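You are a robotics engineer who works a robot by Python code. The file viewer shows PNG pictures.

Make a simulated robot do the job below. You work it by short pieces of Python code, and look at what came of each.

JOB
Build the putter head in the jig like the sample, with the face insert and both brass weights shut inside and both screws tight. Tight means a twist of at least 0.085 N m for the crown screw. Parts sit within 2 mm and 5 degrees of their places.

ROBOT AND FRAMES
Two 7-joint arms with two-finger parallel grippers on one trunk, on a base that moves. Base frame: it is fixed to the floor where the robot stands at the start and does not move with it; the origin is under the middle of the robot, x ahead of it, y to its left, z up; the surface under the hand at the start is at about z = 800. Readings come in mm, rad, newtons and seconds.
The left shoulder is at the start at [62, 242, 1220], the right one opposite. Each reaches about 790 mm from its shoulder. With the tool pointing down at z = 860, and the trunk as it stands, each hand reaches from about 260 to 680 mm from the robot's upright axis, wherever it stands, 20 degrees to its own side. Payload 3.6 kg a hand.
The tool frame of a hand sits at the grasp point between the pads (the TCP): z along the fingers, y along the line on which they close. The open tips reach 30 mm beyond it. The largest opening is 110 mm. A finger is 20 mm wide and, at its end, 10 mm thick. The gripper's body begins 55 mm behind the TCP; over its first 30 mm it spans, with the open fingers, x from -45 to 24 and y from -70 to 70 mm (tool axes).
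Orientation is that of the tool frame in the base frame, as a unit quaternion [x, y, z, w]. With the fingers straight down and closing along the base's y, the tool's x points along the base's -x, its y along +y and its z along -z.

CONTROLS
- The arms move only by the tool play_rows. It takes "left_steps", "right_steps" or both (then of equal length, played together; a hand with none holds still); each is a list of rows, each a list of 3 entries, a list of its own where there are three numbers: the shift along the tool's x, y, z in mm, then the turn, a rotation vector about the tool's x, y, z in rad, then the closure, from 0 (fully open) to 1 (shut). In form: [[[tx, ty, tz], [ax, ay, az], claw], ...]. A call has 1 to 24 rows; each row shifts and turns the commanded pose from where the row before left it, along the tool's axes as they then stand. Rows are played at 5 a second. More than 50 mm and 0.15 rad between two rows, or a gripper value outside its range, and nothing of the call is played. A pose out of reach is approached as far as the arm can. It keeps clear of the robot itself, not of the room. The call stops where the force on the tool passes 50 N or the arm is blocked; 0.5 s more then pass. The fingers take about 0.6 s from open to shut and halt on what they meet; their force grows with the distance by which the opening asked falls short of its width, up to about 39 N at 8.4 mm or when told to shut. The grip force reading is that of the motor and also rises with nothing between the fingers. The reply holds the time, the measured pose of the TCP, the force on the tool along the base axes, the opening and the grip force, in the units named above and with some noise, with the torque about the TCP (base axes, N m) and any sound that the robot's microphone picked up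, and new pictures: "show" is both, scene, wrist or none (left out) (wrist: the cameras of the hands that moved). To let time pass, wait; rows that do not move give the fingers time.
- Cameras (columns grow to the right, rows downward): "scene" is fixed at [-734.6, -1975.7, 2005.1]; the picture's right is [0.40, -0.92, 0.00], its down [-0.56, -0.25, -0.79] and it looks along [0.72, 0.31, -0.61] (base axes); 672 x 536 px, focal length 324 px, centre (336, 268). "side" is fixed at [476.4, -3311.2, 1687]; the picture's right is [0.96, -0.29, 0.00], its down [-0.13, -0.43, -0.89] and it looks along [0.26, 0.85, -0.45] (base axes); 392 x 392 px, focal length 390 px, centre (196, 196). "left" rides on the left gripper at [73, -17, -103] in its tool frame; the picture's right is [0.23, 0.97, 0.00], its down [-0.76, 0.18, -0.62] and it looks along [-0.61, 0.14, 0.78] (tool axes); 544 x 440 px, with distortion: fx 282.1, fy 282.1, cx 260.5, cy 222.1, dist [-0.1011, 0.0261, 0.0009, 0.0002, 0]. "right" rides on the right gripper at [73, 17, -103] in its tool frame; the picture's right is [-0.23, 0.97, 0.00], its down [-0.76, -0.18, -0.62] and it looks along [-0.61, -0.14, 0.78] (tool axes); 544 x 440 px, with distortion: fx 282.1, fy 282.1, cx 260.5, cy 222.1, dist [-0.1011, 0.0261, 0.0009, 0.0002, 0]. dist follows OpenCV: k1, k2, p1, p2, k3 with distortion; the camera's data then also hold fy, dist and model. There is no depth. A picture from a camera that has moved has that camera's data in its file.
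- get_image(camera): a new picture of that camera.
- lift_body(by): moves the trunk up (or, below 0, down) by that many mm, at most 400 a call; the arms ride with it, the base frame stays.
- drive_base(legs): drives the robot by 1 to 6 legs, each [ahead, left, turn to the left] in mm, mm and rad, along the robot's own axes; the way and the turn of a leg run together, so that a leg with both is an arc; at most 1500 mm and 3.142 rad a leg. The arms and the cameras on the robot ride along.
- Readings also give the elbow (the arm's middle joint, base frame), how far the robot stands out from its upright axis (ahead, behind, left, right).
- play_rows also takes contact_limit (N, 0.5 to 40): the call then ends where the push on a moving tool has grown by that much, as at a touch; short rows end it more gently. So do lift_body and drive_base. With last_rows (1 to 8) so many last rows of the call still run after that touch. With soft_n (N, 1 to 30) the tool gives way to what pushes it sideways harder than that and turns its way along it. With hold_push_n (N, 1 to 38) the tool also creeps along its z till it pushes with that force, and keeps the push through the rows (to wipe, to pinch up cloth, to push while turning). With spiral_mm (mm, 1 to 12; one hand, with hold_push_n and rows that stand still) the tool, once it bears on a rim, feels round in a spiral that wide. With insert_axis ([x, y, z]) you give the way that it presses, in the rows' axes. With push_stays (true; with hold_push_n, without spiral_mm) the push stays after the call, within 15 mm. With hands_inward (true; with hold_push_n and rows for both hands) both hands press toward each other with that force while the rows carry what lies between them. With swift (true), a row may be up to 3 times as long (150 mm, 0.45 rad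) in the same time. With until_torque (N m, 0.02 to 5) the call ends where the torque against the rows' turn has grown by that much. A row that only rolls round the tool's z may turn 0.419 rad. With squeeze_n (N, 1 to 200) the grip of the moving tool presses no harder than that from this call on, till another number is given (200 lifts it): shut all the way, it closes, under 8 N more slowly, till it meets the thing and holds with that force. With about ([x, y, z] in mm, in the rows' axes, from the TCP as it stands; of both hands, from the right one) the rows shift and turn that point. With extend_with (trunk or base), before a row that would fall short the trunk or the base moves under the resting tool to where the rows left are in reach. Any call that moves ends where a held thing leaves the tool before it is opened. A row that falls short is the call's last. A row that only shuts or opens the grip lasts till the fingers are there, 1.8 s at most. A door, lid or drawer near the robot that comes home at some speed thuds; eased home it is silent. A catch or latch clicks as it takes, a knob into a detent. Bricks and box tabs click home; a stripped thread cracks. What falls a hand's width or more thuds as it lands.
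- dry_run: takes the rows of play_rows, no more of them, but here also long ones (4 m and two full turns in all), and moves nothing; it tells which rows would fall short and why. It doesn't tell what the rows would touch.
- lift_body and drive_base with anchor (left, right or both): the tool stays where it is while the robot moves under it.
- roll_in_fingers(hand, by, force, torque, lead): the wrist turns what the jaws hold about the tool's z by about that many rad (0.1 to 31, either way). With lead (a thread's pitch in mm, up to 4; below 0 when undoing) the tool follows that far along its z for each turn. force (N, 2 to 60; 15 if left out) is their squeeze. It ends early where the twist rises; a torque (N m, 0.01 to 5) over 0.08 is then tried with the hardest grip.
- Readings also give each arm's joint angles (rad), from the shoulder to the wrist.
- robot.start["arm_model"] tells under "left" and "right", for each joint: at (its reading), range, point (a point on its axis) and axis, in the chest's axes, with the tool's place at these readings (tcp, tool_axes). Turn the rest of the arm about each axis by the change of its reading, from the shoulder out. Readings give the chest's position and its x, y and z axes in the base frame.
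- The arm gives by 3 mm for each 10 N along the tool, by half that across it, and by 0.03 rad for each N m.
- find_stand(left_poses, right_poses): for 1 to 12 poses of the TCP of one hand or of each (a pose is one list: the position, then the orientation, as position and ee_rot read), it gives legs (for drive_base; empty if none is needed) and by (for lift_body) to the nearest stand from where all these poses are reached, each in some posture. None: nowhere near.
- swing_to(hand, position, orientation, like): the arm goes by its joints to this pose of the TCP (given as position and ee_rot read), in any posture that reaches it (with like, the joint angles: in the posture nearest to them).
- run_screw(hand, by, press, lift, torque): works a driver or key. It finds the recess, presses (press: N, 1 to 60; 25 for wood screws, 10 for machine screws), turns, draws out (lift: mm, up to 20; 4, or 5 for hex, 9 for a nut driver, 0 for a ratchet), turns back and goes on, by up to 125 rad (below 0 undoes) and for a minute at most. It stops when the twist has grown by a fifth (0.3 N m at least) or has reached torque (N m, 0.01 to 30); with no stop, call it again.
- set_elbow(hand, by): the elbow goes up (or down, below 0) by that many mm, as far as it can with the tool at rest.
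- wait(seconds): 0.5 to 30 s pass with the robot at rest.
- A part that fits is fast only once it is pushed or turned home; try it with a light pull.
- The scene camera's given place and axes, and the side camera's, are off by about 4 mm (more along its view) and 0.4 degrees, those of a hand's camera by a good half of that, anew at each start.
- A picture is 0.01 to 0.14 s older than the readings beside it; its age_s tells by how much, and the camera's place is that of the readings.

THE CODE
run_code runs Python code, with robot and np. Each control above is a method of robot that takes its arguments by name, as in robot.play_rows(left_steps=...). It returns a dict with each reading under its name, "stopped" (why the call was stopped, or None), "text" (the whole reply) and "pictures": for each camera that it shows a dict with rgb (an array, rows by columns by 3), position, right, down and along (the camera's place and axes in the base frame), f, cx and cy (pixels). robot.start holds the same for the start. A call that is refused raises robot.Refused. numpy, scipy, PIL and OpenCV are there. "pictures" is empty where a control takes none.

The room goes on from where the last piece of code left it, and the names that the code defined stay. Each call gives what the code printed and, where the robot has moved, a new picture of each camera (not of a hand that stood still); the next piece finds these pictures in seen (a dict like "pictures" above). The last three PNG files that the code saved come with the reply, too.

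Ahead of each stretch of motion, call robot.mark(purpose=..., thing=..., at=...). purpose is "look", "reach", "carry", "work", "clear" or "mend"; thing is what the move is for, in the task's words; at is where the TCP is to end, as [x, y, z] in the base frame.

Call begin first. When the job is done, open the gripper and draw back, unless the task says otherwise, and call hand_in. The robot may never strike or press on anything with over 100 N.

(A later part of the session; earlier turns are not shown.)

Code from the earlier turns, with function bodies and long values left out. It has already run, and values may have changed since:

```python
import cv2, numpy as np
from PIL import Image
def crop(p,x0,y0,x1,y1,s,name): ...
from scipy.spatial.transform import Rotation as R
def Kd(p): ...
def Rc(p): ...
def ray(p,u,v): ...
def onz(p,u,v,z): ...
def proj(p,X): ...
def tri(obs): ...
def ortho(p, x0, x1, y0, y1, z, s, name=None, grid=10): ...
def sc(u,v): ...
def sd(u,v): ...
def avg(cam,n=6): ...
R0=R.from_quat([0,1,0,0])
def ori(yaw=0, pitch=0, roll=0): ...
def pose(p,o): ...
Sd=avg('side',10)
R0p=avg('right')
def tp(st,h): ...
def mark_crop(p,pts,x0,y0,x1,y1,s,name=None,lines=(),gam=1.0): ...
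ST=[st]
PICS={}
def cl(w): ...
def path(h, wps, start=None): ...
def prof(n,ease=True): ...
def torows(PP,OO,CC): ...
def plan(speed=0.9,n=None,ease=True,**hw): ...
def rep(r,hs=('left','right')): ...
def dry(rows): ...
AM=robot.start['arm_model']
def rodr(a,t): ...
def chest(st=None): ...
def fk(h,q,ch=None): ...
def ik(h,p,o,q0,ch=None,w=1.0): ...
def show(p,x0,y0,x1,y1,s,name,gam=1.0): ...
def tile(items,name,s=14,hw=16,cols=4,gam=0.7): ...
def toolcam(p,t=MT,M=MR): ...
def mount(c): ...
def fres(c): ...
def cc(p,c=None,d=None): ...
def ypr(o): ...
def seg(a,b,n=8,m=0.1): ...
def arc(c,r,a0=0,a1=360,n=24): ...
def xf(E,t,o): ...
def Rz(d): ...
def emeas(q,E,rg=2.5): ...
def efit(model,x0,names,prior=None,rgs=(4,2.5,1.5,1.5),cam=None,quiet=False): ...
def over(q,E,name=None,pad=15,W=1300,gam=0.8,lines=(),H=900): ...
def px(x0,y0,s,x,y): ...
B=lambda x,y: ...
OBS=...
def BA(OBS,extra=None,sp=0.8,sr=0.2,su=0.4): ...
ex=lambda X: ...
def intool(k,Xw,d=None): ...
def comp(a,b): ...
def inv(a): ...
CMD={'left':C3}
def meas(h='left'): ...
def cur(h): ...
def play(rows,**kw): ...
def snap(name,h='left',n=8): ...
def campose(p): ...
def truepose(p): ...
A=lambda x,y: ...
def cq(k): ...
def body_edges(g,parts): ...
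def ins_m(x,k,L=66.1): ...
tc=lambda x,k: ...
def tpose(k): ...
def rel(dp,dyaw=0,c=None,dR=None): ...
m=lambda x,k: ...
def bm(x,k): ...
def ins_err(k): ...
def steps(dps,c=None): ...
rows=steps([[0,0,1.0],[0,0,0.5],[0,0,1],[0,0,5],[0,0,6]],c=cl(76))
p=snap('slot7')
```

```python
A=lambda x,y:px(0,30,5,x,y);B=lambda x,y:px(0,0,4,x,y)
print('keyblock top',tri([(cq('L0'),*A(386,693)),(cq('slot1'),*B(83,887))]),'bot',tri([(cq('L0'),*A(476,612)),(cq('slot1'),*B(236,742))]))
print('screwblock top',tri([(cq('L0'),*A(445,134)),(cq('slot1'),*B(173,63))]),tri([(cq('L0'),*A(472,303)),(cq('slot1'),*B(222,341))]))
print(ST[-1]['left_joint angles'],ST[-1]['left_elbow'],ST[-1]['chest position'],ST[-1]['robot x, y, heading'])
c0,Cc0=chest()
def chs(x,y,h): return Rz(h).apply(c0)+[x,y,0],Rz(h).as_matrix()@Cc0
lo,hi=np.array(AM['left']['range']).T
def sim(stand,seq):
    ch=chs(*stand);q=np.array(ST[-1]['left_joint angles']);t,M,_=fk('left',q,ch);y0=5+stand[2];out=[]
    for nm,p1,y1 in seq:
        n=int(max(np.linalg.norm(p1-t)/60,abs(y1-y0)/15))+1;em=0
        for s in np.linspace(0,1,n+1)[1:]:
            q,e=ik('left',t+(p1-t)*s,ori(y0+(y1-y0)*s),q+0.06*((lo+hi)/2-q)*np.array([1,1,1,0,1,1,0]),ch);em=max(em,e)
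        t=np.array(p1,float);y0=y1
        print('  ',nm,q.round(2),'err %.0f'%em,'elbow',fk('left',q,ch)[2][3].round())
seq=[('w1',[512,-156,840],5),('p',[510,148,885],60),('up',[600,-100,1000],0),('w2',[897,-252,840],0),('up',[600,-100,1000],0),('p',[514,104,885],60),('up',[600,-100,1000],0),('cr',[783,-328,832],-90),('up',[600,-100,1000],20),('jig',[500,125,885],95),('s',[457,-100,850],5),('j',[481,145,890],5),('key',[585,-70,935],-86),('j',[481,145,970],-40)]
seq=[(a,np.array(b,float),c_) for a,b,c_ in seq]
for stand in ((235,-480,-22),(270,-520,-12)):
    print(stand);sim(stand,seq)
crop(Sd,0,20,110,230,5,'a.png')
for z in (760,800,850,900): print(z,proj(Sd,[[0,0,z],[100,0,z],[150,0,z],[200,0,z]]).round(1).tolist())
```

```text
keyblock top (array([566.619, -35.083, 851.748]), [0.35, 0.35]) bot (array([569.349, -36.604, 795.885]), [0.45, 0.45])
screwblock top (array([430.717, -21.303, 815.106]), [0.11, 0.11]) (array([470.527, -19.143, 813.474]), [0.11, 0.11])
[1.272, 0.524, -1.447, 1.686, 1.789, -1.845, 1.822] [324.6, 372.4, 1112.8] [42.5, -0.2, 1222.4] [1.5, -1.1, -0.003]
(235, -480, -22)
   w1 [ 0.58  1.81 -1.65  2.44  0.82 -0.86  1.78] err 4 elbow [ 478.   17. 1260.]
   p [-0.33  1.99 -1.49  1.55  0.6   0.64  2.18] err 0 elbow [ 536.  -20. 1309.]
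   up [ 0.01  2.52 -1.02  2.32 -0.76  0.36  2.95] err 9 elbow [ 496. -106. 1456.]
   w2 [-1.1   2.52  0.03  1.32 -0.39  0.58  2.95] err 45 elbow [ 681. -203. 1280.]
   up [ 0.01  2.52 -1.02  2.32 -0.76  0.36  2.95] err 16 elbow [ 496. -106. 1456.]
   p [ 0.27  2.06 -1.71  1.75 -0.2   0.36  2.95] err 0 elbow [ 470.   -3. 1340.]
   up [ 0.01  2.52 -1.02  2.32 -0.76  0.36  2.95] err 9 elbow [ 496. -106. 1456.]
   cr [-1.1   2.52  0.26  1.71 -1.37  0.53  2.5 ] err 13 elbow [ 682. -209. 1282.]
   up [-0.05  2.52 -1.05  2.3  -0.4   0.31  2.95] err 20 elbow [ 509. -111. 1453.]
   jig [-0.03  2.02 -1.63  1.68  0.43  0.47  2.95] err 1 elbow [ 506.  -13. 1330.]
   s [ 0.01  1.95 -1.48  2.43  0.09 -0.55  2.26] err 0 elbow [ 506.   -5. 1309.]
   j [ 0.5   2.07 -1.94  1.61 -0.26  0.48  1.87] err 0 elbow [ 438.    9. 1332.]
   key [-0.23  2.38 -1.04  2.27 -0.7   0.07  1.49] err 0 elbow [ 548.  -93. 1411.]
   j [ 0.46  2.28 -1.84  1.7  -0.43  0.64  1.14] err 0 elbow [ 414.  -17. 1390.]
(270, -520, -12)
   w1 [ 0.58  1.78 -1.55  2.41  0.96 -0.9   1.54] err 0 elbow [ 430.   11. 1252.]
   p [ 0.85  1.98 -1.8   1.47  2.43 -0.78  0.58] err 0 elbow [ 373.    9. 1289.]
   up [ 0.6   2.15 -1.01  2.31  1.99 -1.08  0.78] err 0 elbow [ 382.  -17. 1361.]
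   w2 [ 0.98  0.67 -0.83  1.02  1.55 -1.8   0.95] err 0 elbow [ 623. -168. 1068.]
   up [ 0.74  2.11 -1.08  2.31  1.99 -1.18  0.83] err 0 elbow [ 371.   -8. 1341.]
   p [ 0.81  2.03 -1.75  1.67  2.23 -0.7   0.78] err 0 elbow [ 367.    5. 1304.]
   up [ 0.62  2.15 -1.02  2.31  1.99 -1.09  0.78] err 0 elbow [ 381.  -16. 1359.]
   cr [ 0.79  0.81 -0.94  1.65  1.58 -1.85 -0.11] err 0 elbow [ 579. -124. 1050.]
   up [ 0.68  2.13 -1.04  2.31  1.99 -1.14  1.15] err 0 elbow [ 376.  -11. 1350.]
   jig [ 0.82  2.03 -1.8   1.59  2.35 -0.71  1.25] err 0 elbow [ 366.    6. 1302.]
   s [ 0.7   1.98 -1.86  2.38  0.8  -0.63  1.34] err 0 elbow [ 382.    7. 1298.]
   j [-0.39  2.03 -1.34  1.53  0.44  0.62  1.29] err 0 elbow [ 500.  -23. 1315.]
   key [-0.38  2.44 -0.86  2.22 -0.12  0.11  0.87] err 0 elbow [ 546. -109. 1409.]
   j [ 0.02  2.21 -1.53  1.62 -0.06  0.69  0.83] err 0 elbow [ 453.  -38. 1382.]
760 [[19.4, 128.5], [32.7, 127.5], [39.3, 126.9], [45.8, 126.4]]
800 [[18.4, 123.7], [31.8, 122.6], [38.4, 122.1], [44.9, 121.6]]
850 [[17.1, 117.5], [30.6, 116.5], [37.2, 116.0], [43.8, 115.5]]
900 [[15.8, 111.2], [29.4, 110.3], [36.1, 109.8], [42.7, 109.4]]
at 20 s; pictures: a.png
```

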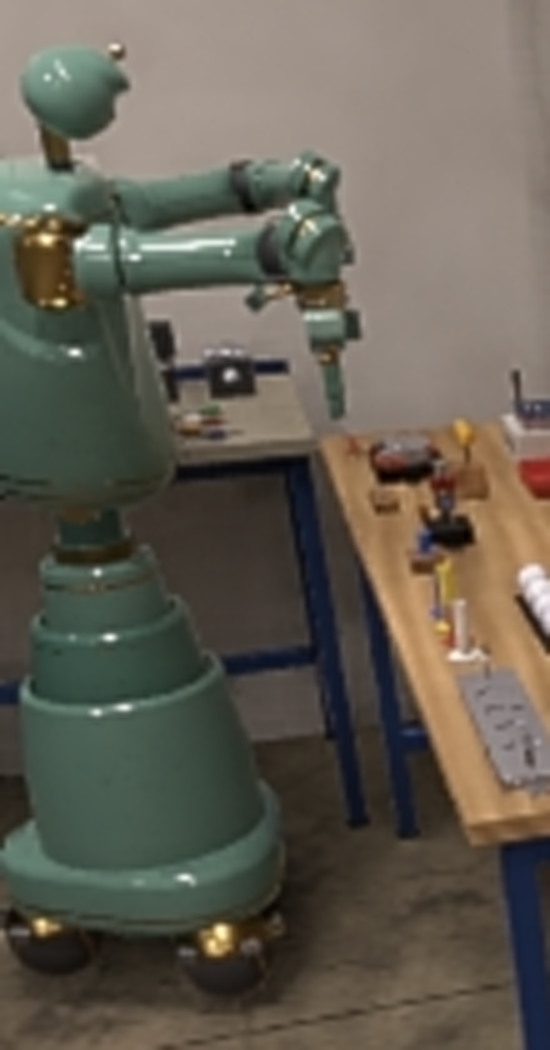

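```python
def drive(legs,**kw):
    b0=np.array(ST[-1]['robot x, y, heading'],float)
    r=robot.drive_base(legs=legs,**kw);ST.append(r);b1=np.array(r['robot x, y, heading'],float)
    if 'anchor' not in kw:
        T=comp((np.r_[b1[:2],0],Rz(np.degrees(b1[2]))),inv((np.r_[b0[:2],0],Rz(np.degrees(b0[2])))))
        CMD['left']=comp(T,CMD['left'])
    rep(r,['left']);print('base',b1,'cmd',CMD['left'][0],ypr(CMD['left'][1]),'chest',r['chest position']);return r
robot.mark(purpose='reach',thing='near brass weight',at=[502,-155,895])
r=drive([[35,-276,0]])
p=snap('w1a');show(p,170,70,370,200,7,'a.png',0.9)
```

```text
left [ 502.8 -157.8  895.1] ypr [5.16 0.01 0.11] w 75.9 g 0.1 F [-1.0, -0.3, 0.1] M [0.01, -0.02, -0.01]
stopped: None []
base [  34.    -276.9      0.003] cmd [ 499.06  -152.107  894.8  ] [ 5.42 -0.    0.  ] chest [77.9, -278.5, 1221.4]
w1a from cam [ 500.247 -154.023  894.8  ] [ 5.33 -0.03  0.03]
at 22 s; pictures: scene, right, left, side, a.png
```

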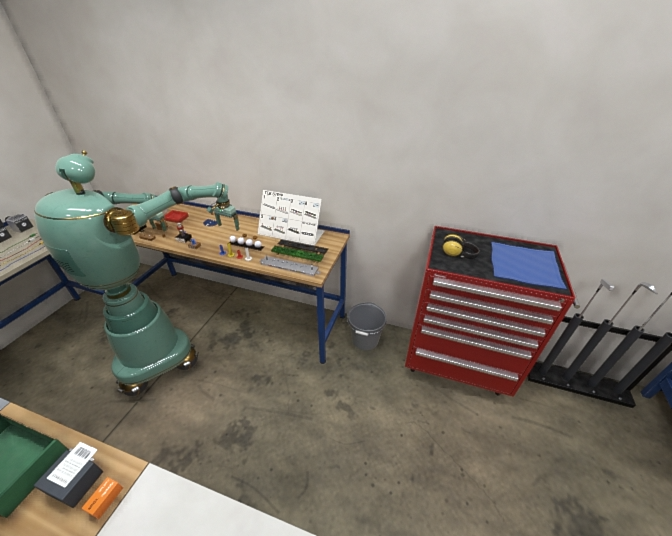

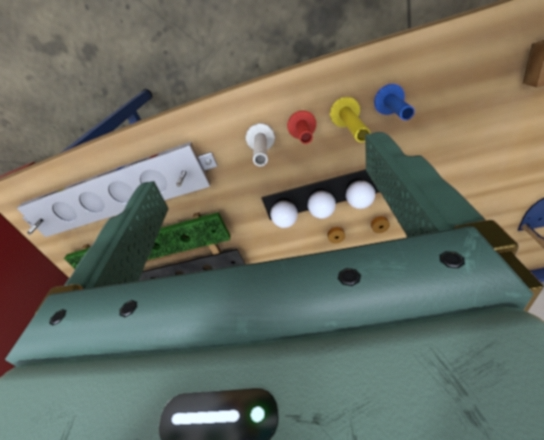

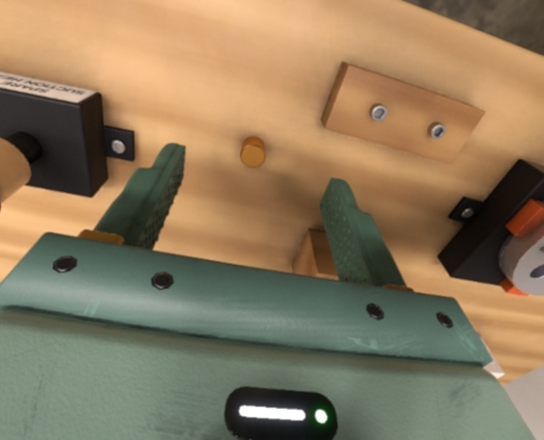

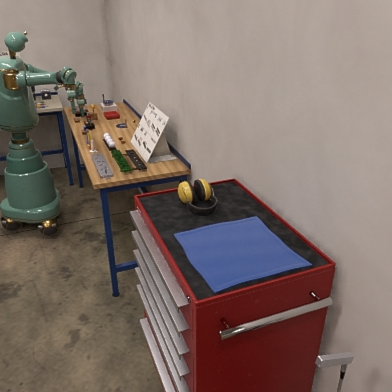

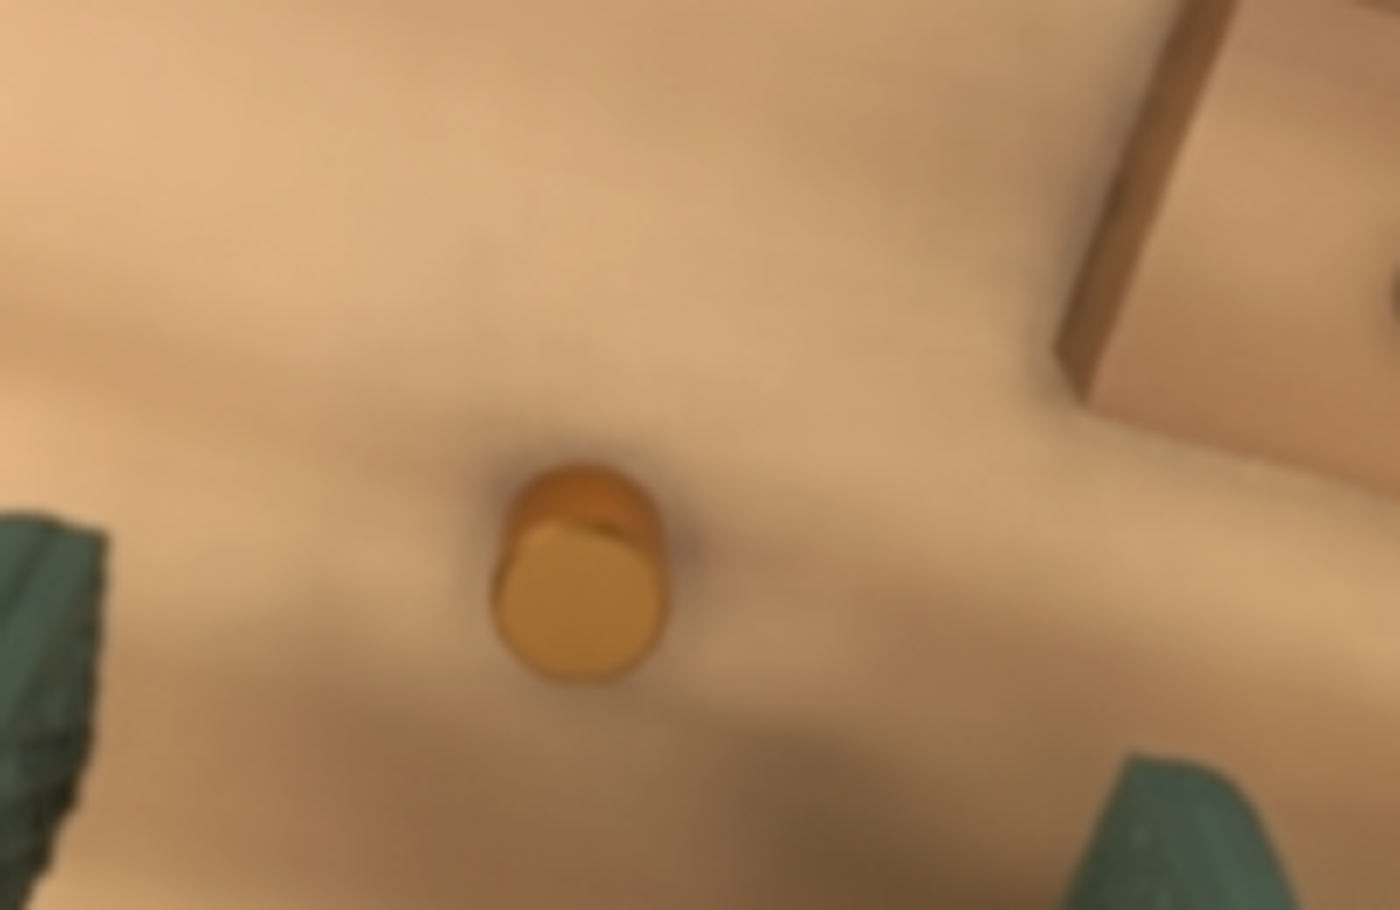

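```python
r=robot.wait(seconds=0.5);ST.append(r);rep(r,['left']);print(r['robot x, y, heading'],r['chest position'])
p=snap('w1a')
def cyl(q,c,r,H,top=(0,360),sides=True):
    # c: centre of the top face
    v=q['position'][:2]-np.array(c[:2]);a=np.degrees(np.arctan2(v[1],v[0]))
    E=[arc(c,r,a+top[0],a+top[1],24),arc([c[0],c[1],c[2]-H],r,a-80,a+80,12)]
    return np.vstack(E)
q=cq('w1a');c_=onz(q,*px(170,70,7,580,603),816)
m=lambda x,k:cyl(cq(k),[x[0],x[1],800+x[3]],x[2],x[3])
xw=efit(m,[c_[0],c_[1],8.8,16],['w1a'],cam=lambda x,k:cq(k),rgs=(2,1.5,1))
over(q,m(xw,'w1a'),'a.png',W=700,H=700)
print('screw heads',onz(q,379.5,113,821),onz(q,438.5,131,821),onz(cq('L0'),*A(158,195),821),onz(cq('L0'),*A(336,216),821))
print('bolt',onz(q,468,212.5,805),onz(cq('slot1'),*OBS['bolt']['slot1'],805))
show(p,350,85,470,155,10,'b.png',0.9)
```

```text
left [ 501.2 -155.3  894.8] ypr [5.16 0.01 0.11] w 75.9 g 0.1 F [0.07, 0.42, -0.01] M [-0.01, -0.02, 0.02]
stopped: None []
[34.0, -276.6, 0.003] [77.8, -277.5, 1222.8]
w1a from cam [ 499.902 -153.605  894.857] [ 5.34 -0.03  0.02]
fit [ 512.321 -153.868    9.068   14.797] 
 sd [0.13  0.068 0.073 0.398] rms 0.65 [31]
crop 223 120 11
screw heads [454.989 -88.055 821.   ] [450.971 -43.979 821.   ] [456.548 -90.828 821.   ] [453.161 -47.202 821.   ]
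bolt [503.764  45.533 805.   ] [505.697  40.699 805.   ]
at 23 s; pictures: scene, side, a.png, b.png
```

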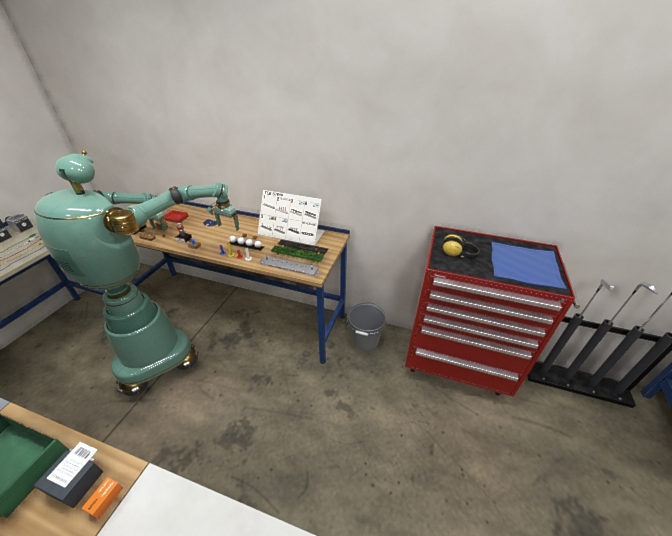

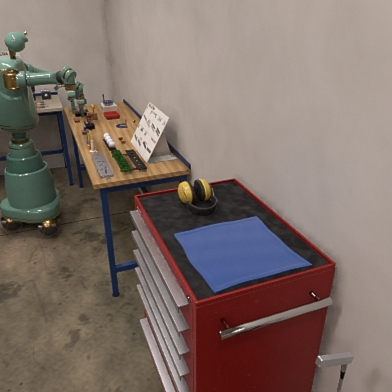

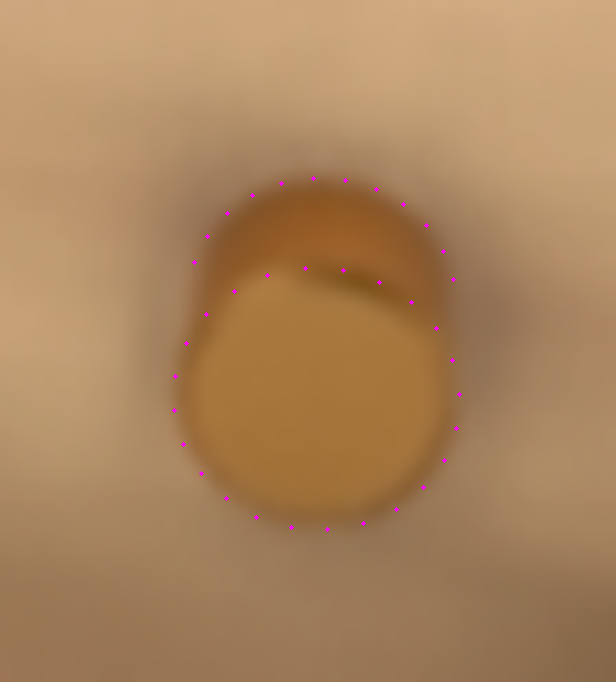

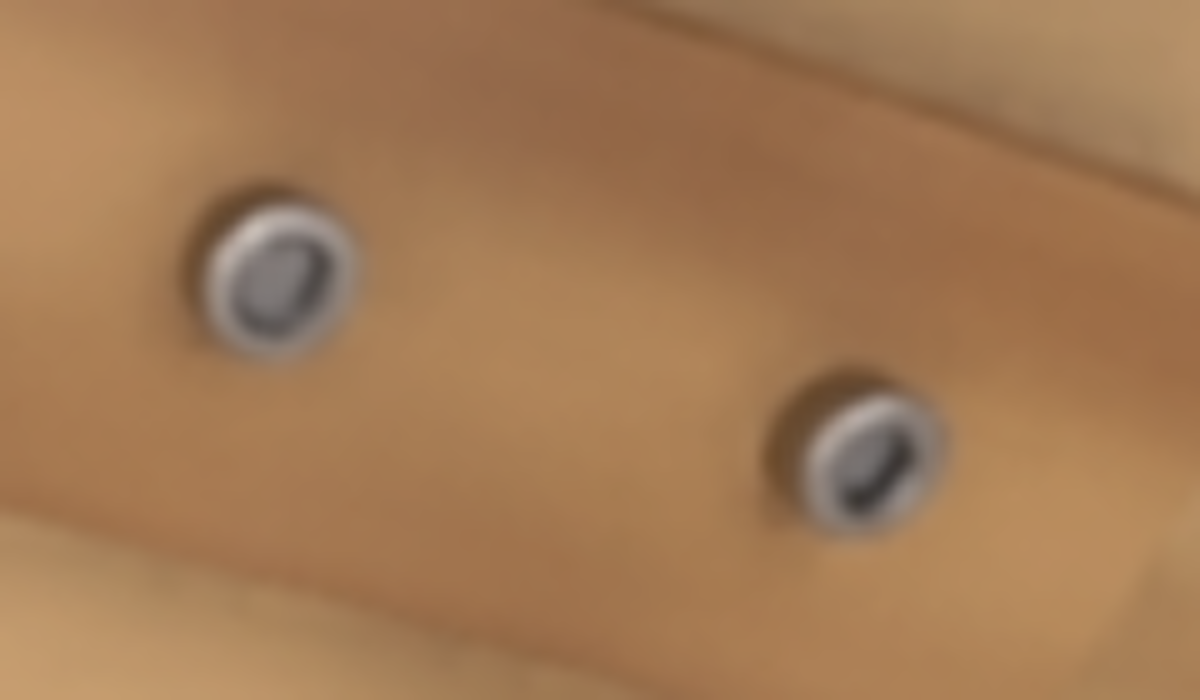

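```python
t,o=tpose('w1a');dv=np.array([xw[0],xw[1],839.5])-t
CMD['left']=(np.array([501.4,-155.9,894.8]),CMD['left'][1])
tg=CMD['left'][0]+dv;print(tg)
robot.mark(purpose='reach',thing='near brass weight',at=tg.tolist())
r=play(plan(left=[(tg+[0,0,18],ori(5),cl(34)),(tg,ori(5),cl(32))],speed=0.35))
def fitw(k,guess,r0=8.9,H0=15.3):
    m=lambda x,k:cyl(cq(k),[x[0],x[1],x[2]],x[3],x[4])
    x=efit(m,[*guess,r0,H0],[k],prior=lambda x:[(x[2]-guess[2])/.5,(x[4]-H0)/.5],cam=lambda x,k:cq(k),rgs=(5,3,1.5,1))
    over(cq(k),m(x,k),'a.png',pad=35);t,o=tpose(k);print('top in tool',o.inv().apply(x[:3]-t));return x
p=snap('w1b');x=fitw('w1b',[tg[0],tg[1],815.3])
```

```text
[ 513.819 -156.163  839.443]
left [ 514.1 -156.7  839.2] ypr [ 4.93 -0.23  0.01] w 41.0 g 0.3 F [-0.1, 0.3, 0.3] M [0.02, 0.01, 0.02]
stopped: None ["left joints allow a turn about the tool's z of: [4.538, -1.222]"]
 cmd [ 513.819 -156.163  839.443] [ 5. -0.  0.]
w1b from cam [ 514.015 -156.362  839.233] [ 4.98 -0.1  -0.02]
fit [ 512.833 -156.768  815.576    8.01    17.302] 
 sd [0.281 0.1   0.496 0.052 0.223] rms 1.08 [32]
crop 205 117 8
top in tool [ 1.171 -0.293 23.659]
at 25 s; pictures: scene, left, side, a.png
```

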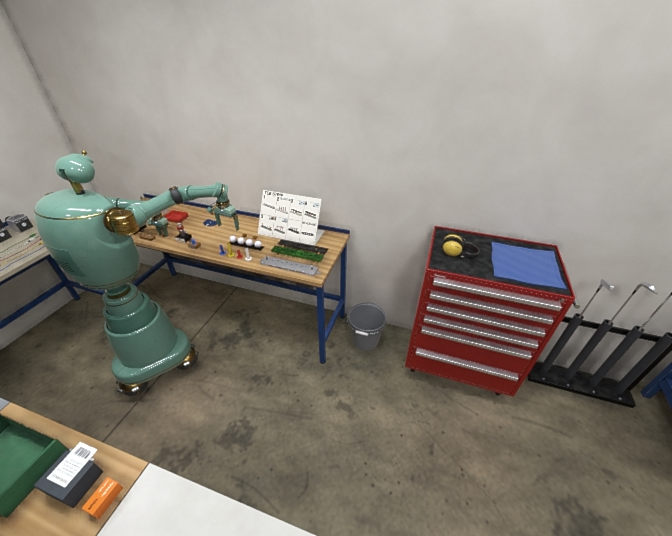

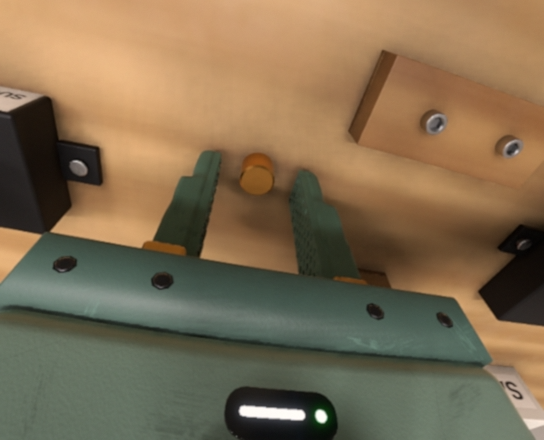

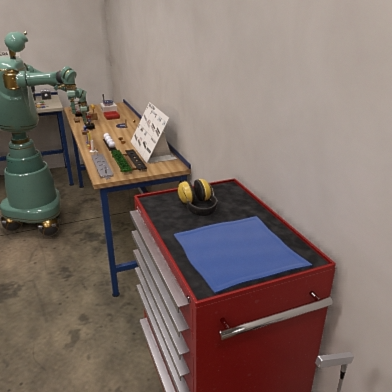

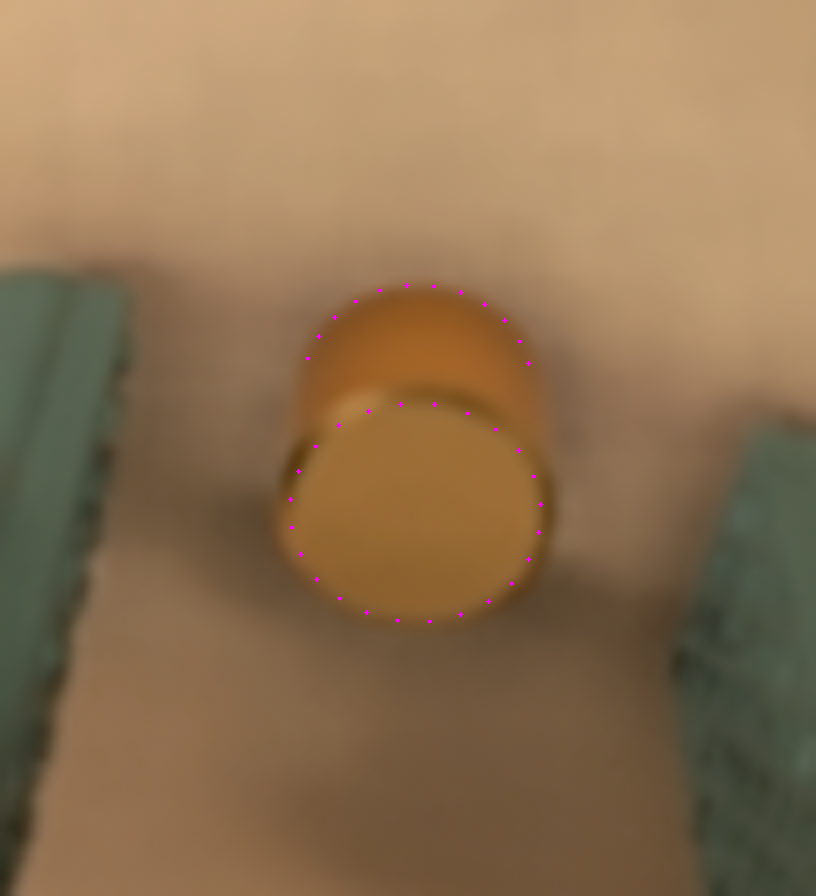

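```python
r=play(steps([[0,0,0]],c=1.0),squeeze_n=22)
if 15<r['left_width']<19:
    robot.mark(purpose='carry',thing='near brass weight',at=[511.6,147.6,882])
    r=play(plan(left=[([513.8,-156,865],ori(5),1),([512,-110,908],ori(5),1),([511.6,135,912],ori(5),1),([511.6,147.6,903],ori(5),1),([511.6,147.6,893],ori(5),1)],speed=0.7))
    p=snap('w1c');show(p,130,70,390,230,5,'a.png',0.9)
```

```text
left [ 514.1 -156.1  839.1] ypr [ 5.04 -0.11  0.12] w 16.5 g 22.7 F [-0.02, -0.13, -0.09] M [0.01, -0.02, -0.03]
stopped: None ["left joints allow a turn about the tool's z of: [4.538, -1.222]"]
 cmd [ 513.819 -156.163  839.443] [ 5. -0.  0.]
left [511.5 148.4 892. ] ypr [ 5.04 -0.11  0.12] w 16.5 g 22.7 F [-0.4, -0.1, -0.6] M [0.03, 0.03, 0.02]
stopped: None ["left joints allow a turn about the tool's z of: [4.014, -1.92]"]
 cmd [511.6 147.6 893. ] [ 5. -0.  0.]
w1c from cam [511.777 147.893 892.763] [ 5.01 -0.06  0.06]
at 30 s; pictures: scene, left, side, a.png
```

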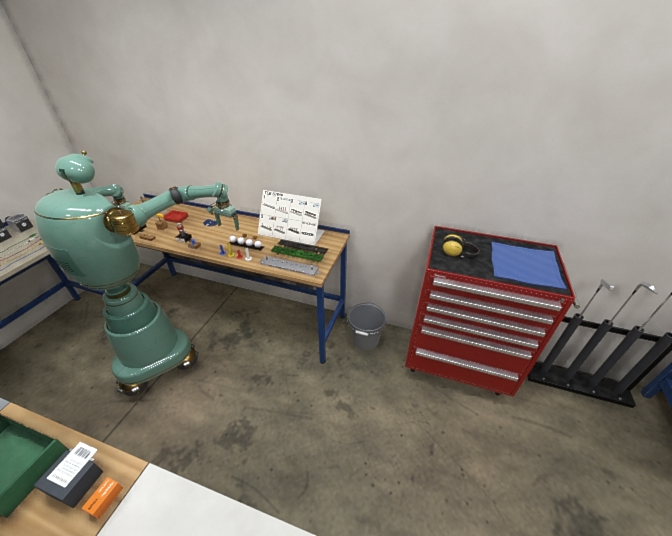

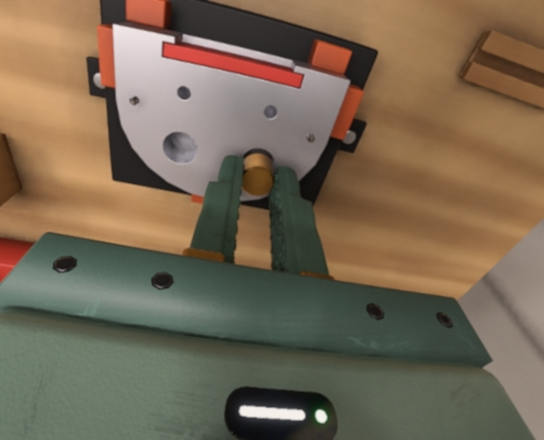

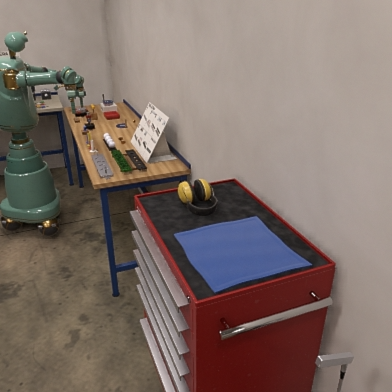

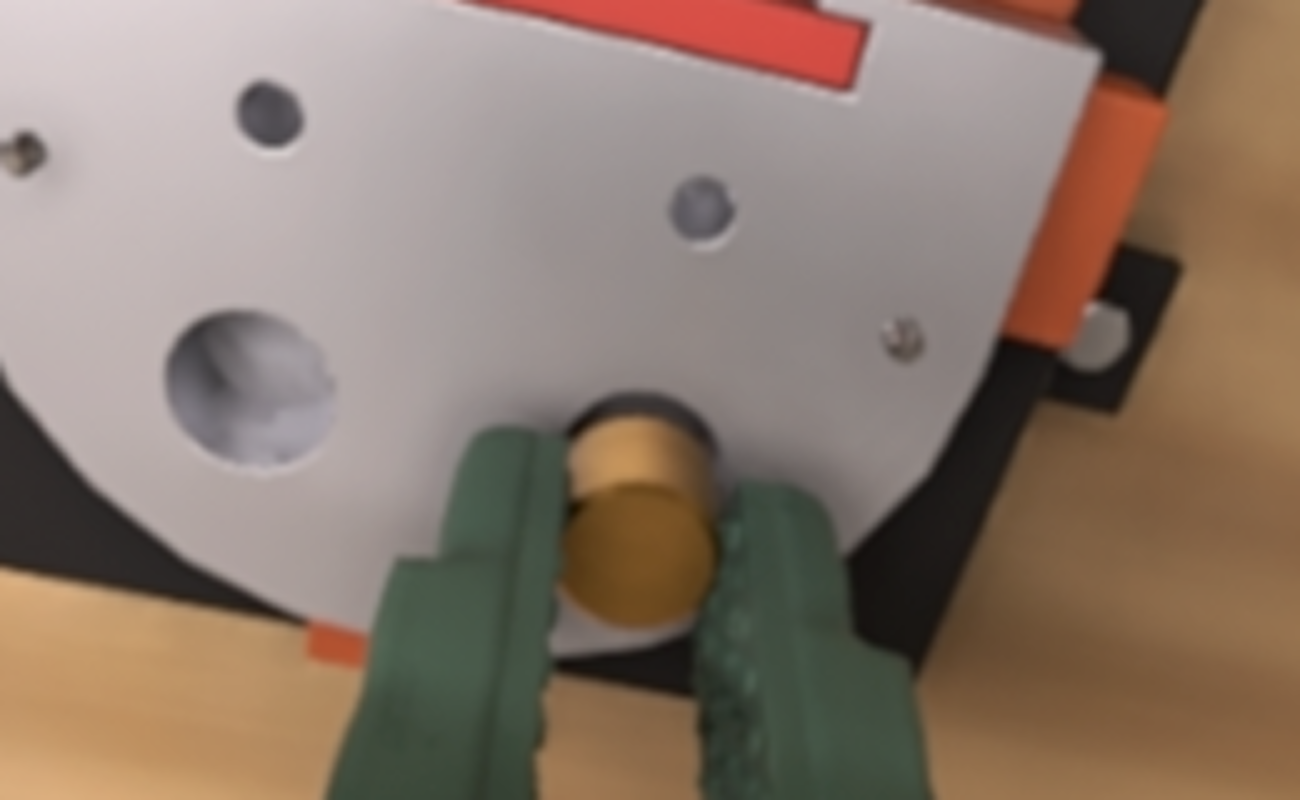

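```python
def bodyE(p1=(0,360),p2=(0,360)):
    E=[seg([0,28.4,0],[0,56,0],10),seg([0,-28.4,0],[0,-56,0],10),seg([0,-56,0],[28,-56,0],10),seg([0,56,0],[28,56,0],10),arc([24.15,22,0],2.95,n=10),arc([24.15,-22,0],2.95,n=10)]
    if p1: E.append(arc([54.1,-22,0],9.25,*p1,n=int((p1[1]-p1[0])/15)))
    if p2: E.append(arc([54.1,22,0],9.25,*p2,n=int((p2[1]-p2[0])/15)))
    return np.vstack(E)
def fitpose(k,E,g,rgs=(5,3,1.5,1),name='a.png',tilt=0.15,pad=15):
    m=lambda x,k:xf(E,x[:3],R.from_euler('ZYX',x[3:6],degrees=True))
    x=efit(m,list(g)+[0]*(6-len(g)),[k],prior=lambda x:x[4:6]/tilt,rgs=rgs,cam=lambda x,k:cq(k))
    if name: over(cq(k),m(x,k),name,pad=pad)
    return x
def P6(x): return np.array(x[:3]),R.from_euler('ZYX',x[3:6],degrees=True)
xb=fitpose('w1c',bodyE(p2=(125,235)),[459.5,121,849.4,5.1])
def held_w(k,zb=39.3,name='b.png'):
    q=tc(0,k);a=np.degrees(np.arctan2(q['position'][1],q['position'][0]))
    m=lambda x,k:np.vstack([arc([x[0],x[1],zb-.9],8.85,a-60,a+60,12),arc([x[0],x[1],x[2]+.9],8.85,a+120,a+240,12)])
    x=efit(m,[0.5,0,23],[k],rgs=(3,1.5,1),cam=tc);over(q,m(x,k),name,W=600,H=600);return np.array([x[0],x[1],zb])
wt=held_w('w1c')
t,o=tpose('w1c');e=comp(P6(xb),([54.1,22,0],R0))[0]-(t+o.apply(wt));print('err',e)
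tile([(PICS['w1c'],134,100),(PICS['w1c'],310,138),(PICS['ins1'],34,224)],'c.png',s=20,hw=10,cols=3,gam=1)
```

```text
fit [459.066 120.788 848.765   5.544   0.169   0.037] 
 sd [0.031 0.052 0.099 0.043 0.115 0.122] rms 0.97 [89]
crop 97 9 4
fit [ 1.022 -0.294 19.888] 
 sd [0.063 0.096 0.188] rms 0.69 [18]
crop 227 137 7
err [ 0.047  0.365 -4.844]
at 30 s; pictures: a.png, b.png, c.png
```

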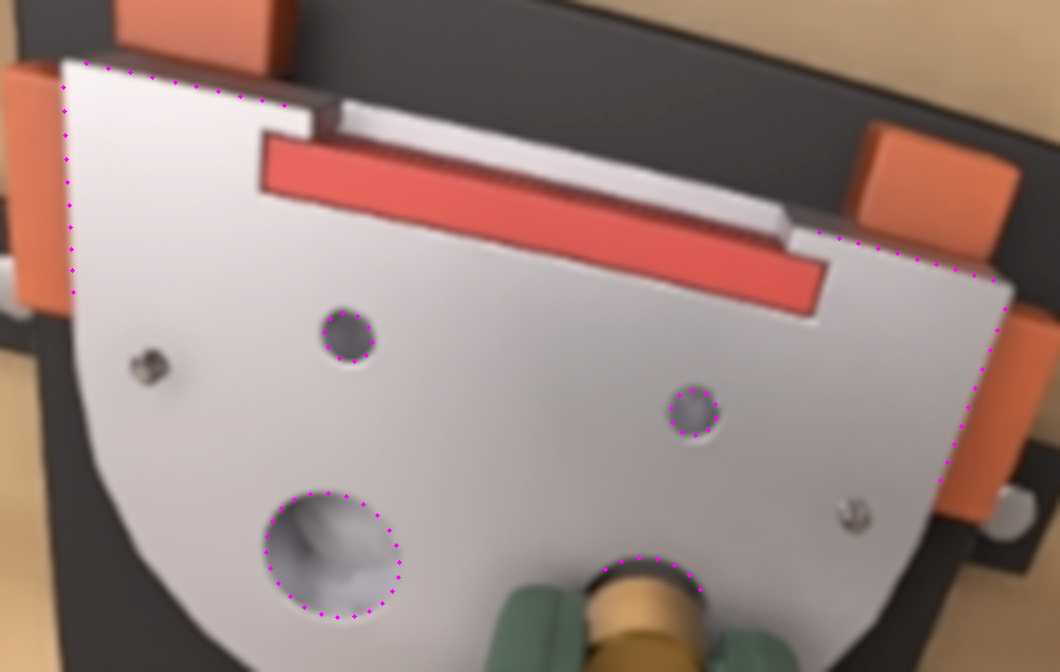

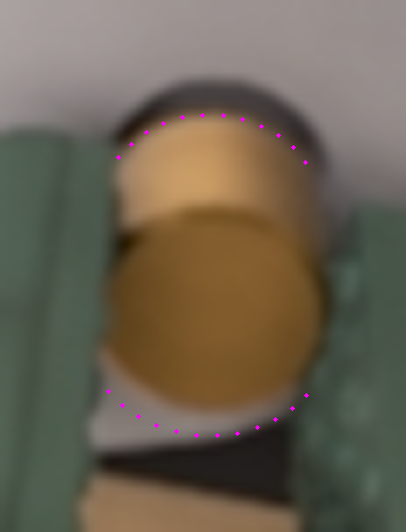

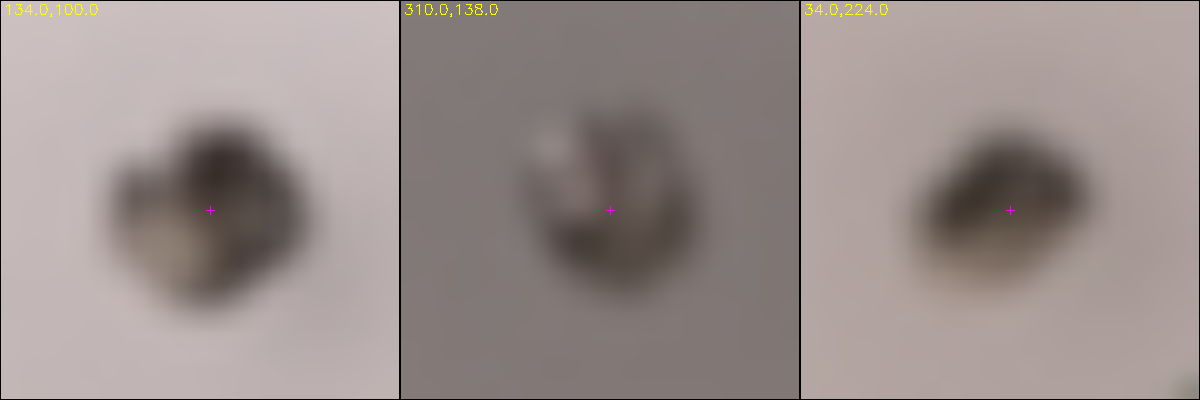

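```python
r=play(steps([[0,.2,-2.5],[0,0,-2],[0,0,-1.6],[0,0,-1.6],[0,0,-1.8],[0,0,-1.6]]),contact_limit=7)
p=snap('w1d');xb=fitpose('w1d',bodyE(p2=None),xb[:4]);t,o=tpose('w1d');print('err',comp(P6(xb),([54.1,22,0],R0))[0]-(t+o.apply(wt)))
show(p,200,130,320,210,9,'b.png',0.9)
```

```text
left [513.8 146.9 889.9] ypr [ 5.04 -0.11  0.12] w 16.8 g 23.3 F [0.1, -0.2, 2.0] M [0.01, 0.03, 0.04]
stopped: stopped in row 6 (left hand): the force on the tool changed by as much as was asked; the commanded pose now lies on the row's line, as far along as the tool got ["left joints allow a turn about the tool's z of: [4.014, -1.92]", "stopped in row 6 (left hand): the force on the tool changed by as much as was asked; the commanded pose now lies on the row's line, as far along as the tool got"]
 cmd [513.8 146.9 889.9] [ 5. -0.  0.]
w1d from cam [513.585 147.243 890.019] [ 5.01 -0.04  0.05]
fit [460.261 119.805 849.651   5.492   0.105   0.159] 
 sd [0.031 0.053 0.096 0.042 0.113 0.125] rms 0.98 [81]
crop 93 7 4
err [-0.552 -0.01  -1.107]
at 31 s; pictures: scene, left, side, a.png, b.png
```

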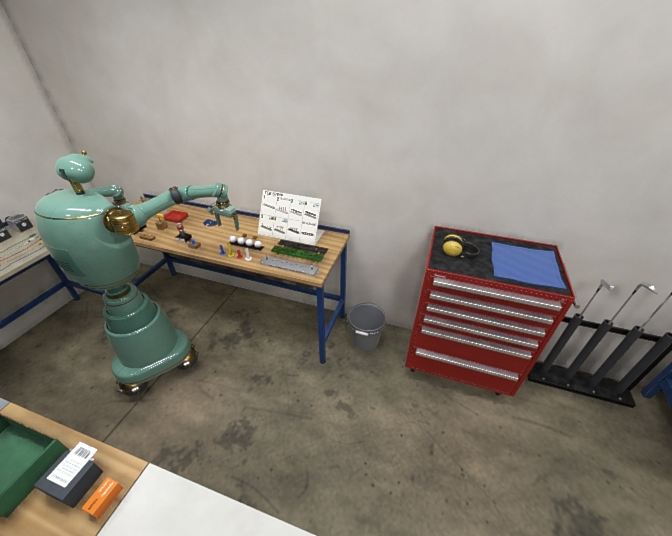

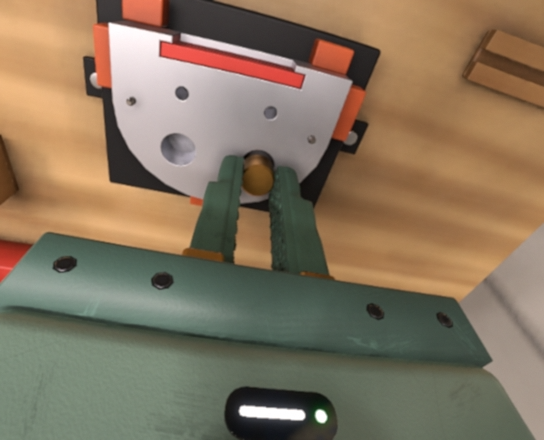

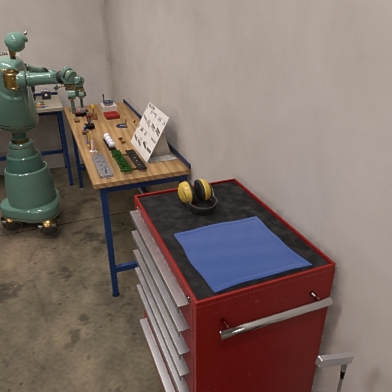

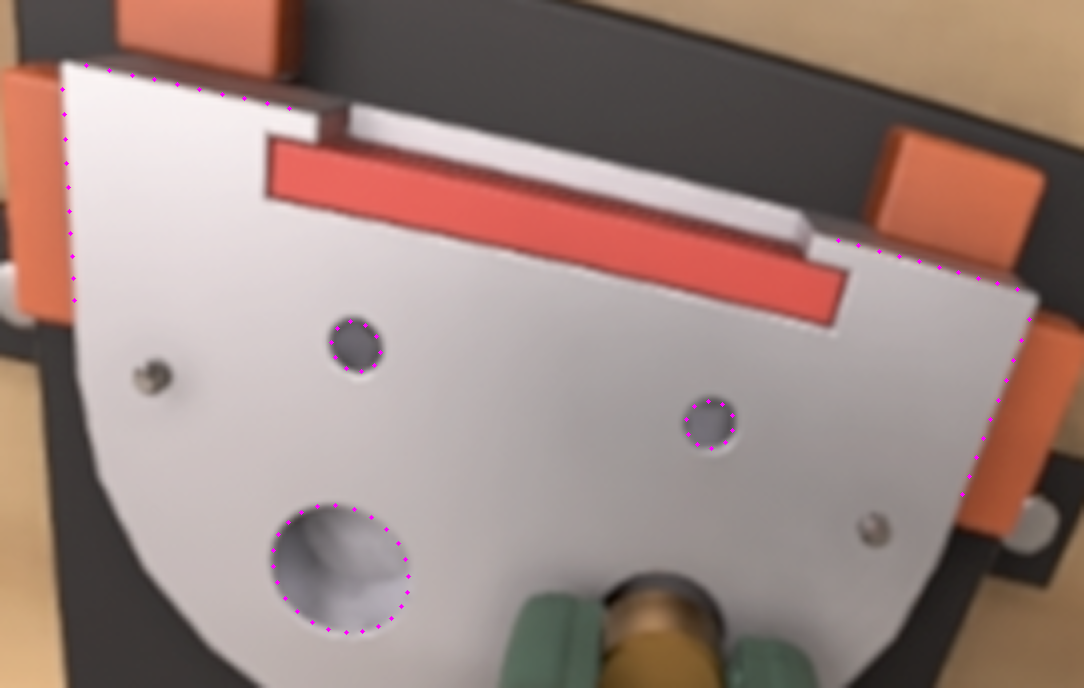

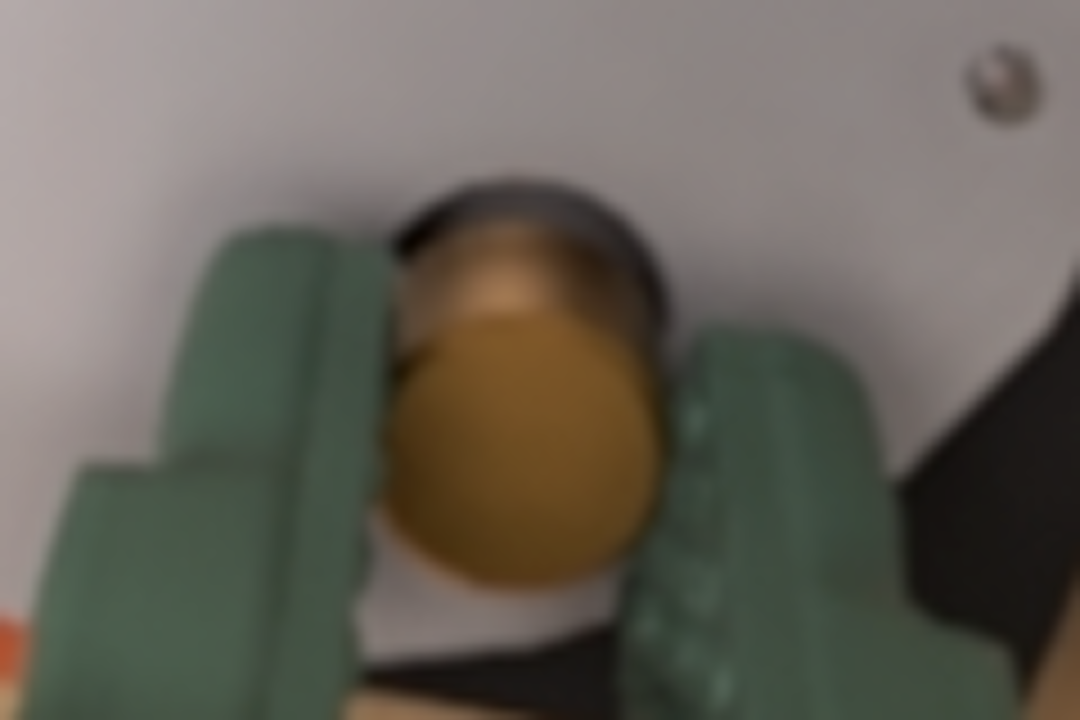

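```python
r=robot.wait(seconds=0.6);ST.append(r);rep(r,['left'])
p=snap('w1e')
ims=[mark_crop(PICS[k],[],232,140,284,202,7,None,(),0.6) for k in('w1b','w1c','w1d','w1e')]
Image.fromarray(np.hstack(ims)).save('a.png')
for k in('w1b','w1c','w1d'):
    print(k);print(PICS[k]['rgb'][146:170,256:259].mean(1).astype(int).T);print(PICS[k]['rgb'][190:200,256:259].mean(1).astype(int).T)
q=tc(0,'w1c')
for z in (38.4,40,41.5): print(z,[onz(q,257.5,v,z).round(2).tolist() for v in (149.6,152.5,154.2)])
```

```text
left [513.8 146.9 889.9] ypr [ 5.04 -0.11  0.12] w 16.8 g 24.0 F [-0.07, 0.55, 1.89] M [0.03, 0.03, 0.04]
stopped: None []
w1e from cam [513.598 147.237 890.013] [ 5.01 -0.05  0.05]
w1b
[[156 150 146 141 139 137 129 119 118 123 126 131 136 140 143 145 145 143 134 119 112 121 134 139]
 [118 114 110 105 103  99  86  70  65  66  67  70  73  76  78  79  79  79  76  69  68  78  88  90]
 [ 82  79  76  73  72  67  52  32  22  20  20  21  22  23  24  24  25  26  26  22  22  30  38  39]]
[[122 121 121 116 104  93  87  86  86  87]
 [ 77  77  77  74  67  62  62  62  63  63]
 [ 30  30  31  32  31  33  37  39  40  40]]
w1c
[[130 118  86  58  51  53  69 110 152 167 169 171 175 178 181 183 185 185 181 164 130 103 100 107]
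 [121 109  80  53  46  46  53  83 114 122 121 121 125 128 130 132 133 133 131 117  88  66  65  71]
 [118 107  78  52  46  43  42  59  76  76  72  70  73  75  75  76  77  77  76  67  43  24  24  29]]
[[100 101 101 101 100 104 113 114 101  67]
 [ 64  65  65  65  66  76  93 100  92  60]
 [ 25  25  25  27  34  53  80  93  88  57]]
w1d
[[132 131 127 108  76  58  57  61  75  91  95  95 102 115 127 137 144 144 133 119 115 116 116 115]
 [123 122 117  98  68  52  51  52  60  68  67  66  71  80  91  98 103 103  93  80  76  77  77  77]
 [121 119 114  96  66  51  50  48  49  51  45  41  44  52  59  64  67  66  53  38  33  33  33  33]]
[[ 79  77  76  76  78  91 105 110 111 110]
 [ 52  51  50  49  51  65  85  96  99 100]
 [ 19  18  18  17  24  45  73  88  94  96]]
38.4 [[11.61, -2.26, 38.4], [9.99, -1.89, 38.4], [9.03, -1.66, 38.4]]
40 [[10.91, -2.11, 40.0], [9.27, -1.73, 40.0], [8.3, -1.51, 40.0]]
41.5 [[10.25, -1.97, 41.5], [8.59, -1.59, 41.5], [7.61, -1.36, 41.5]]
at 32 s; pictures: scene, side, a.png
```

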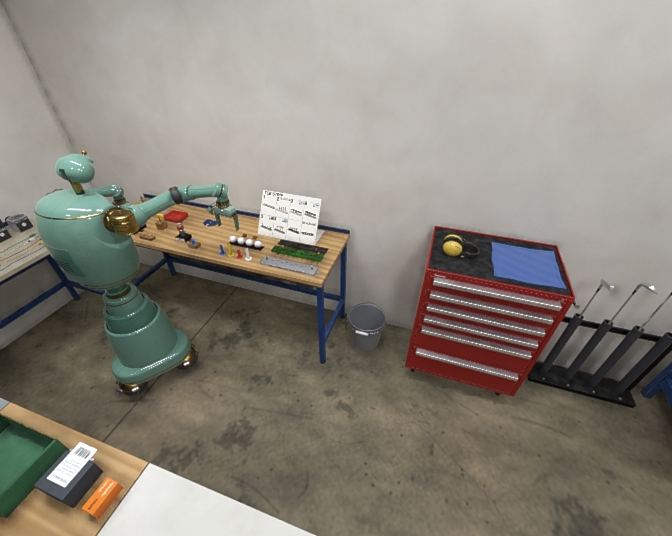

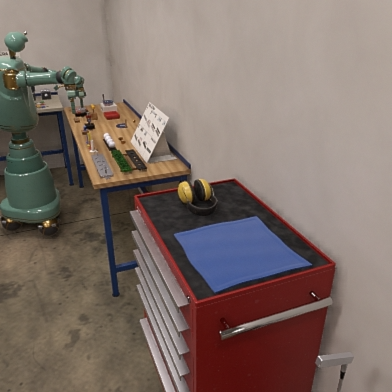

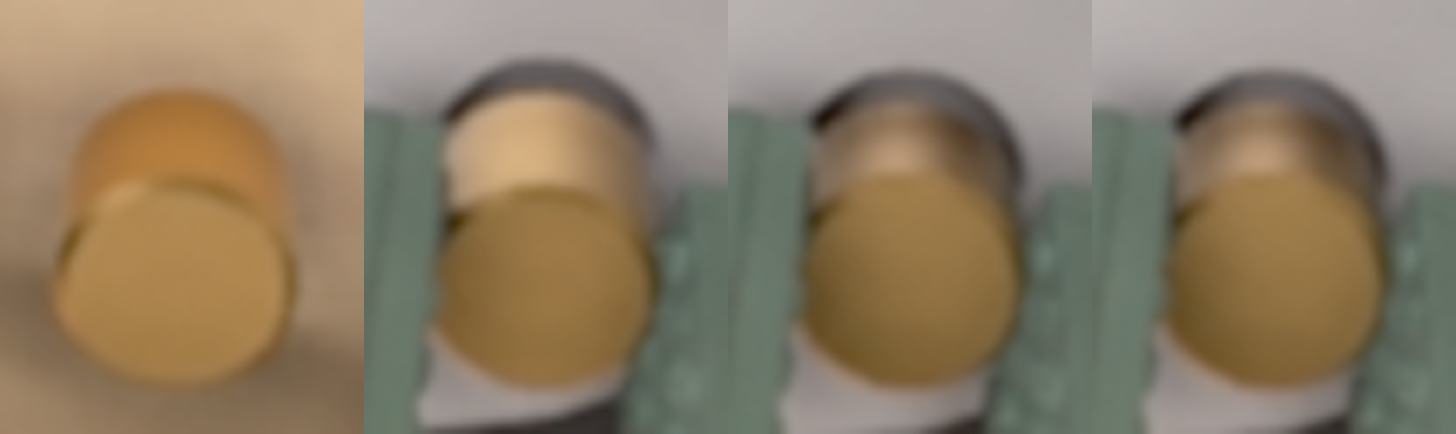

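```python
wt=np.array([-0.95,-0.2,41.3])
t,o=CMD['left'];b=t+o.apply(wt)+[-2.6,-0.2,1.8];o2=ori(5,-6)
robot.mark(purpose='mend',thing='near brass weight',at=(b-o2.apply(wt)).tolist())
r=play(plan(left=[(t+[0,0,1.5],o,1),(b-o2.apply(wt),o2,1)],n=4))
p=snap('w1f');xb=fitpose('w1f',bodyE(p2=None),xb[:4]);t,o=tpose('w1f');print('err',comp(P6(xb),([54.1,22,0],R0))[0]-(t+o.apply(wt)))
show(p,200,130,320,210,9,'b.png',0.7)
print(p['rgb'][146:170,256:259].mean(1).astype(int).T)
```

```text
left [514.7 146.1 889.9] ypr [ 4.82 -6.2  -0.08] w 16.8 g 23.6 F [-0.4, -0.2, 0.1] M [-0.02, 0.0, -0.02]
stopped: None ["left joints allow a turn about the tool's z of: [4.014, -2.094]"]
 cmd [515.506 147.077 891.573] [ 5. -6.  0.]
w1f from cam [514.908 146.833 891.028] [ 4.94 -6.09  0.  ]
fit [459.59  120.22  849.923   5.509  -0.035   0.122] 
 sd [0.029 0.05  0.101 0.039 0.125 0.124] rms 1.07 [83]
crop 101 14 5
err [-0.175  0.971  0.143]
[[141 139 137 134 133 130 114  83  99 144 163 168 173 178 182 185 187 183 161 126 110 108 106 105]
 [132 130 128 126 124 121 104  67  74 109 121 124 127 132 135 137 139 136 117  85  72  72  71  71]
 [131 129 127 124 123 119 100  58  55  80  84  83  84  87  89  90  92  89  72  42  29  30  29  29]]
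at 33 s; pictures: scene, left, side, a.png, b.png
```

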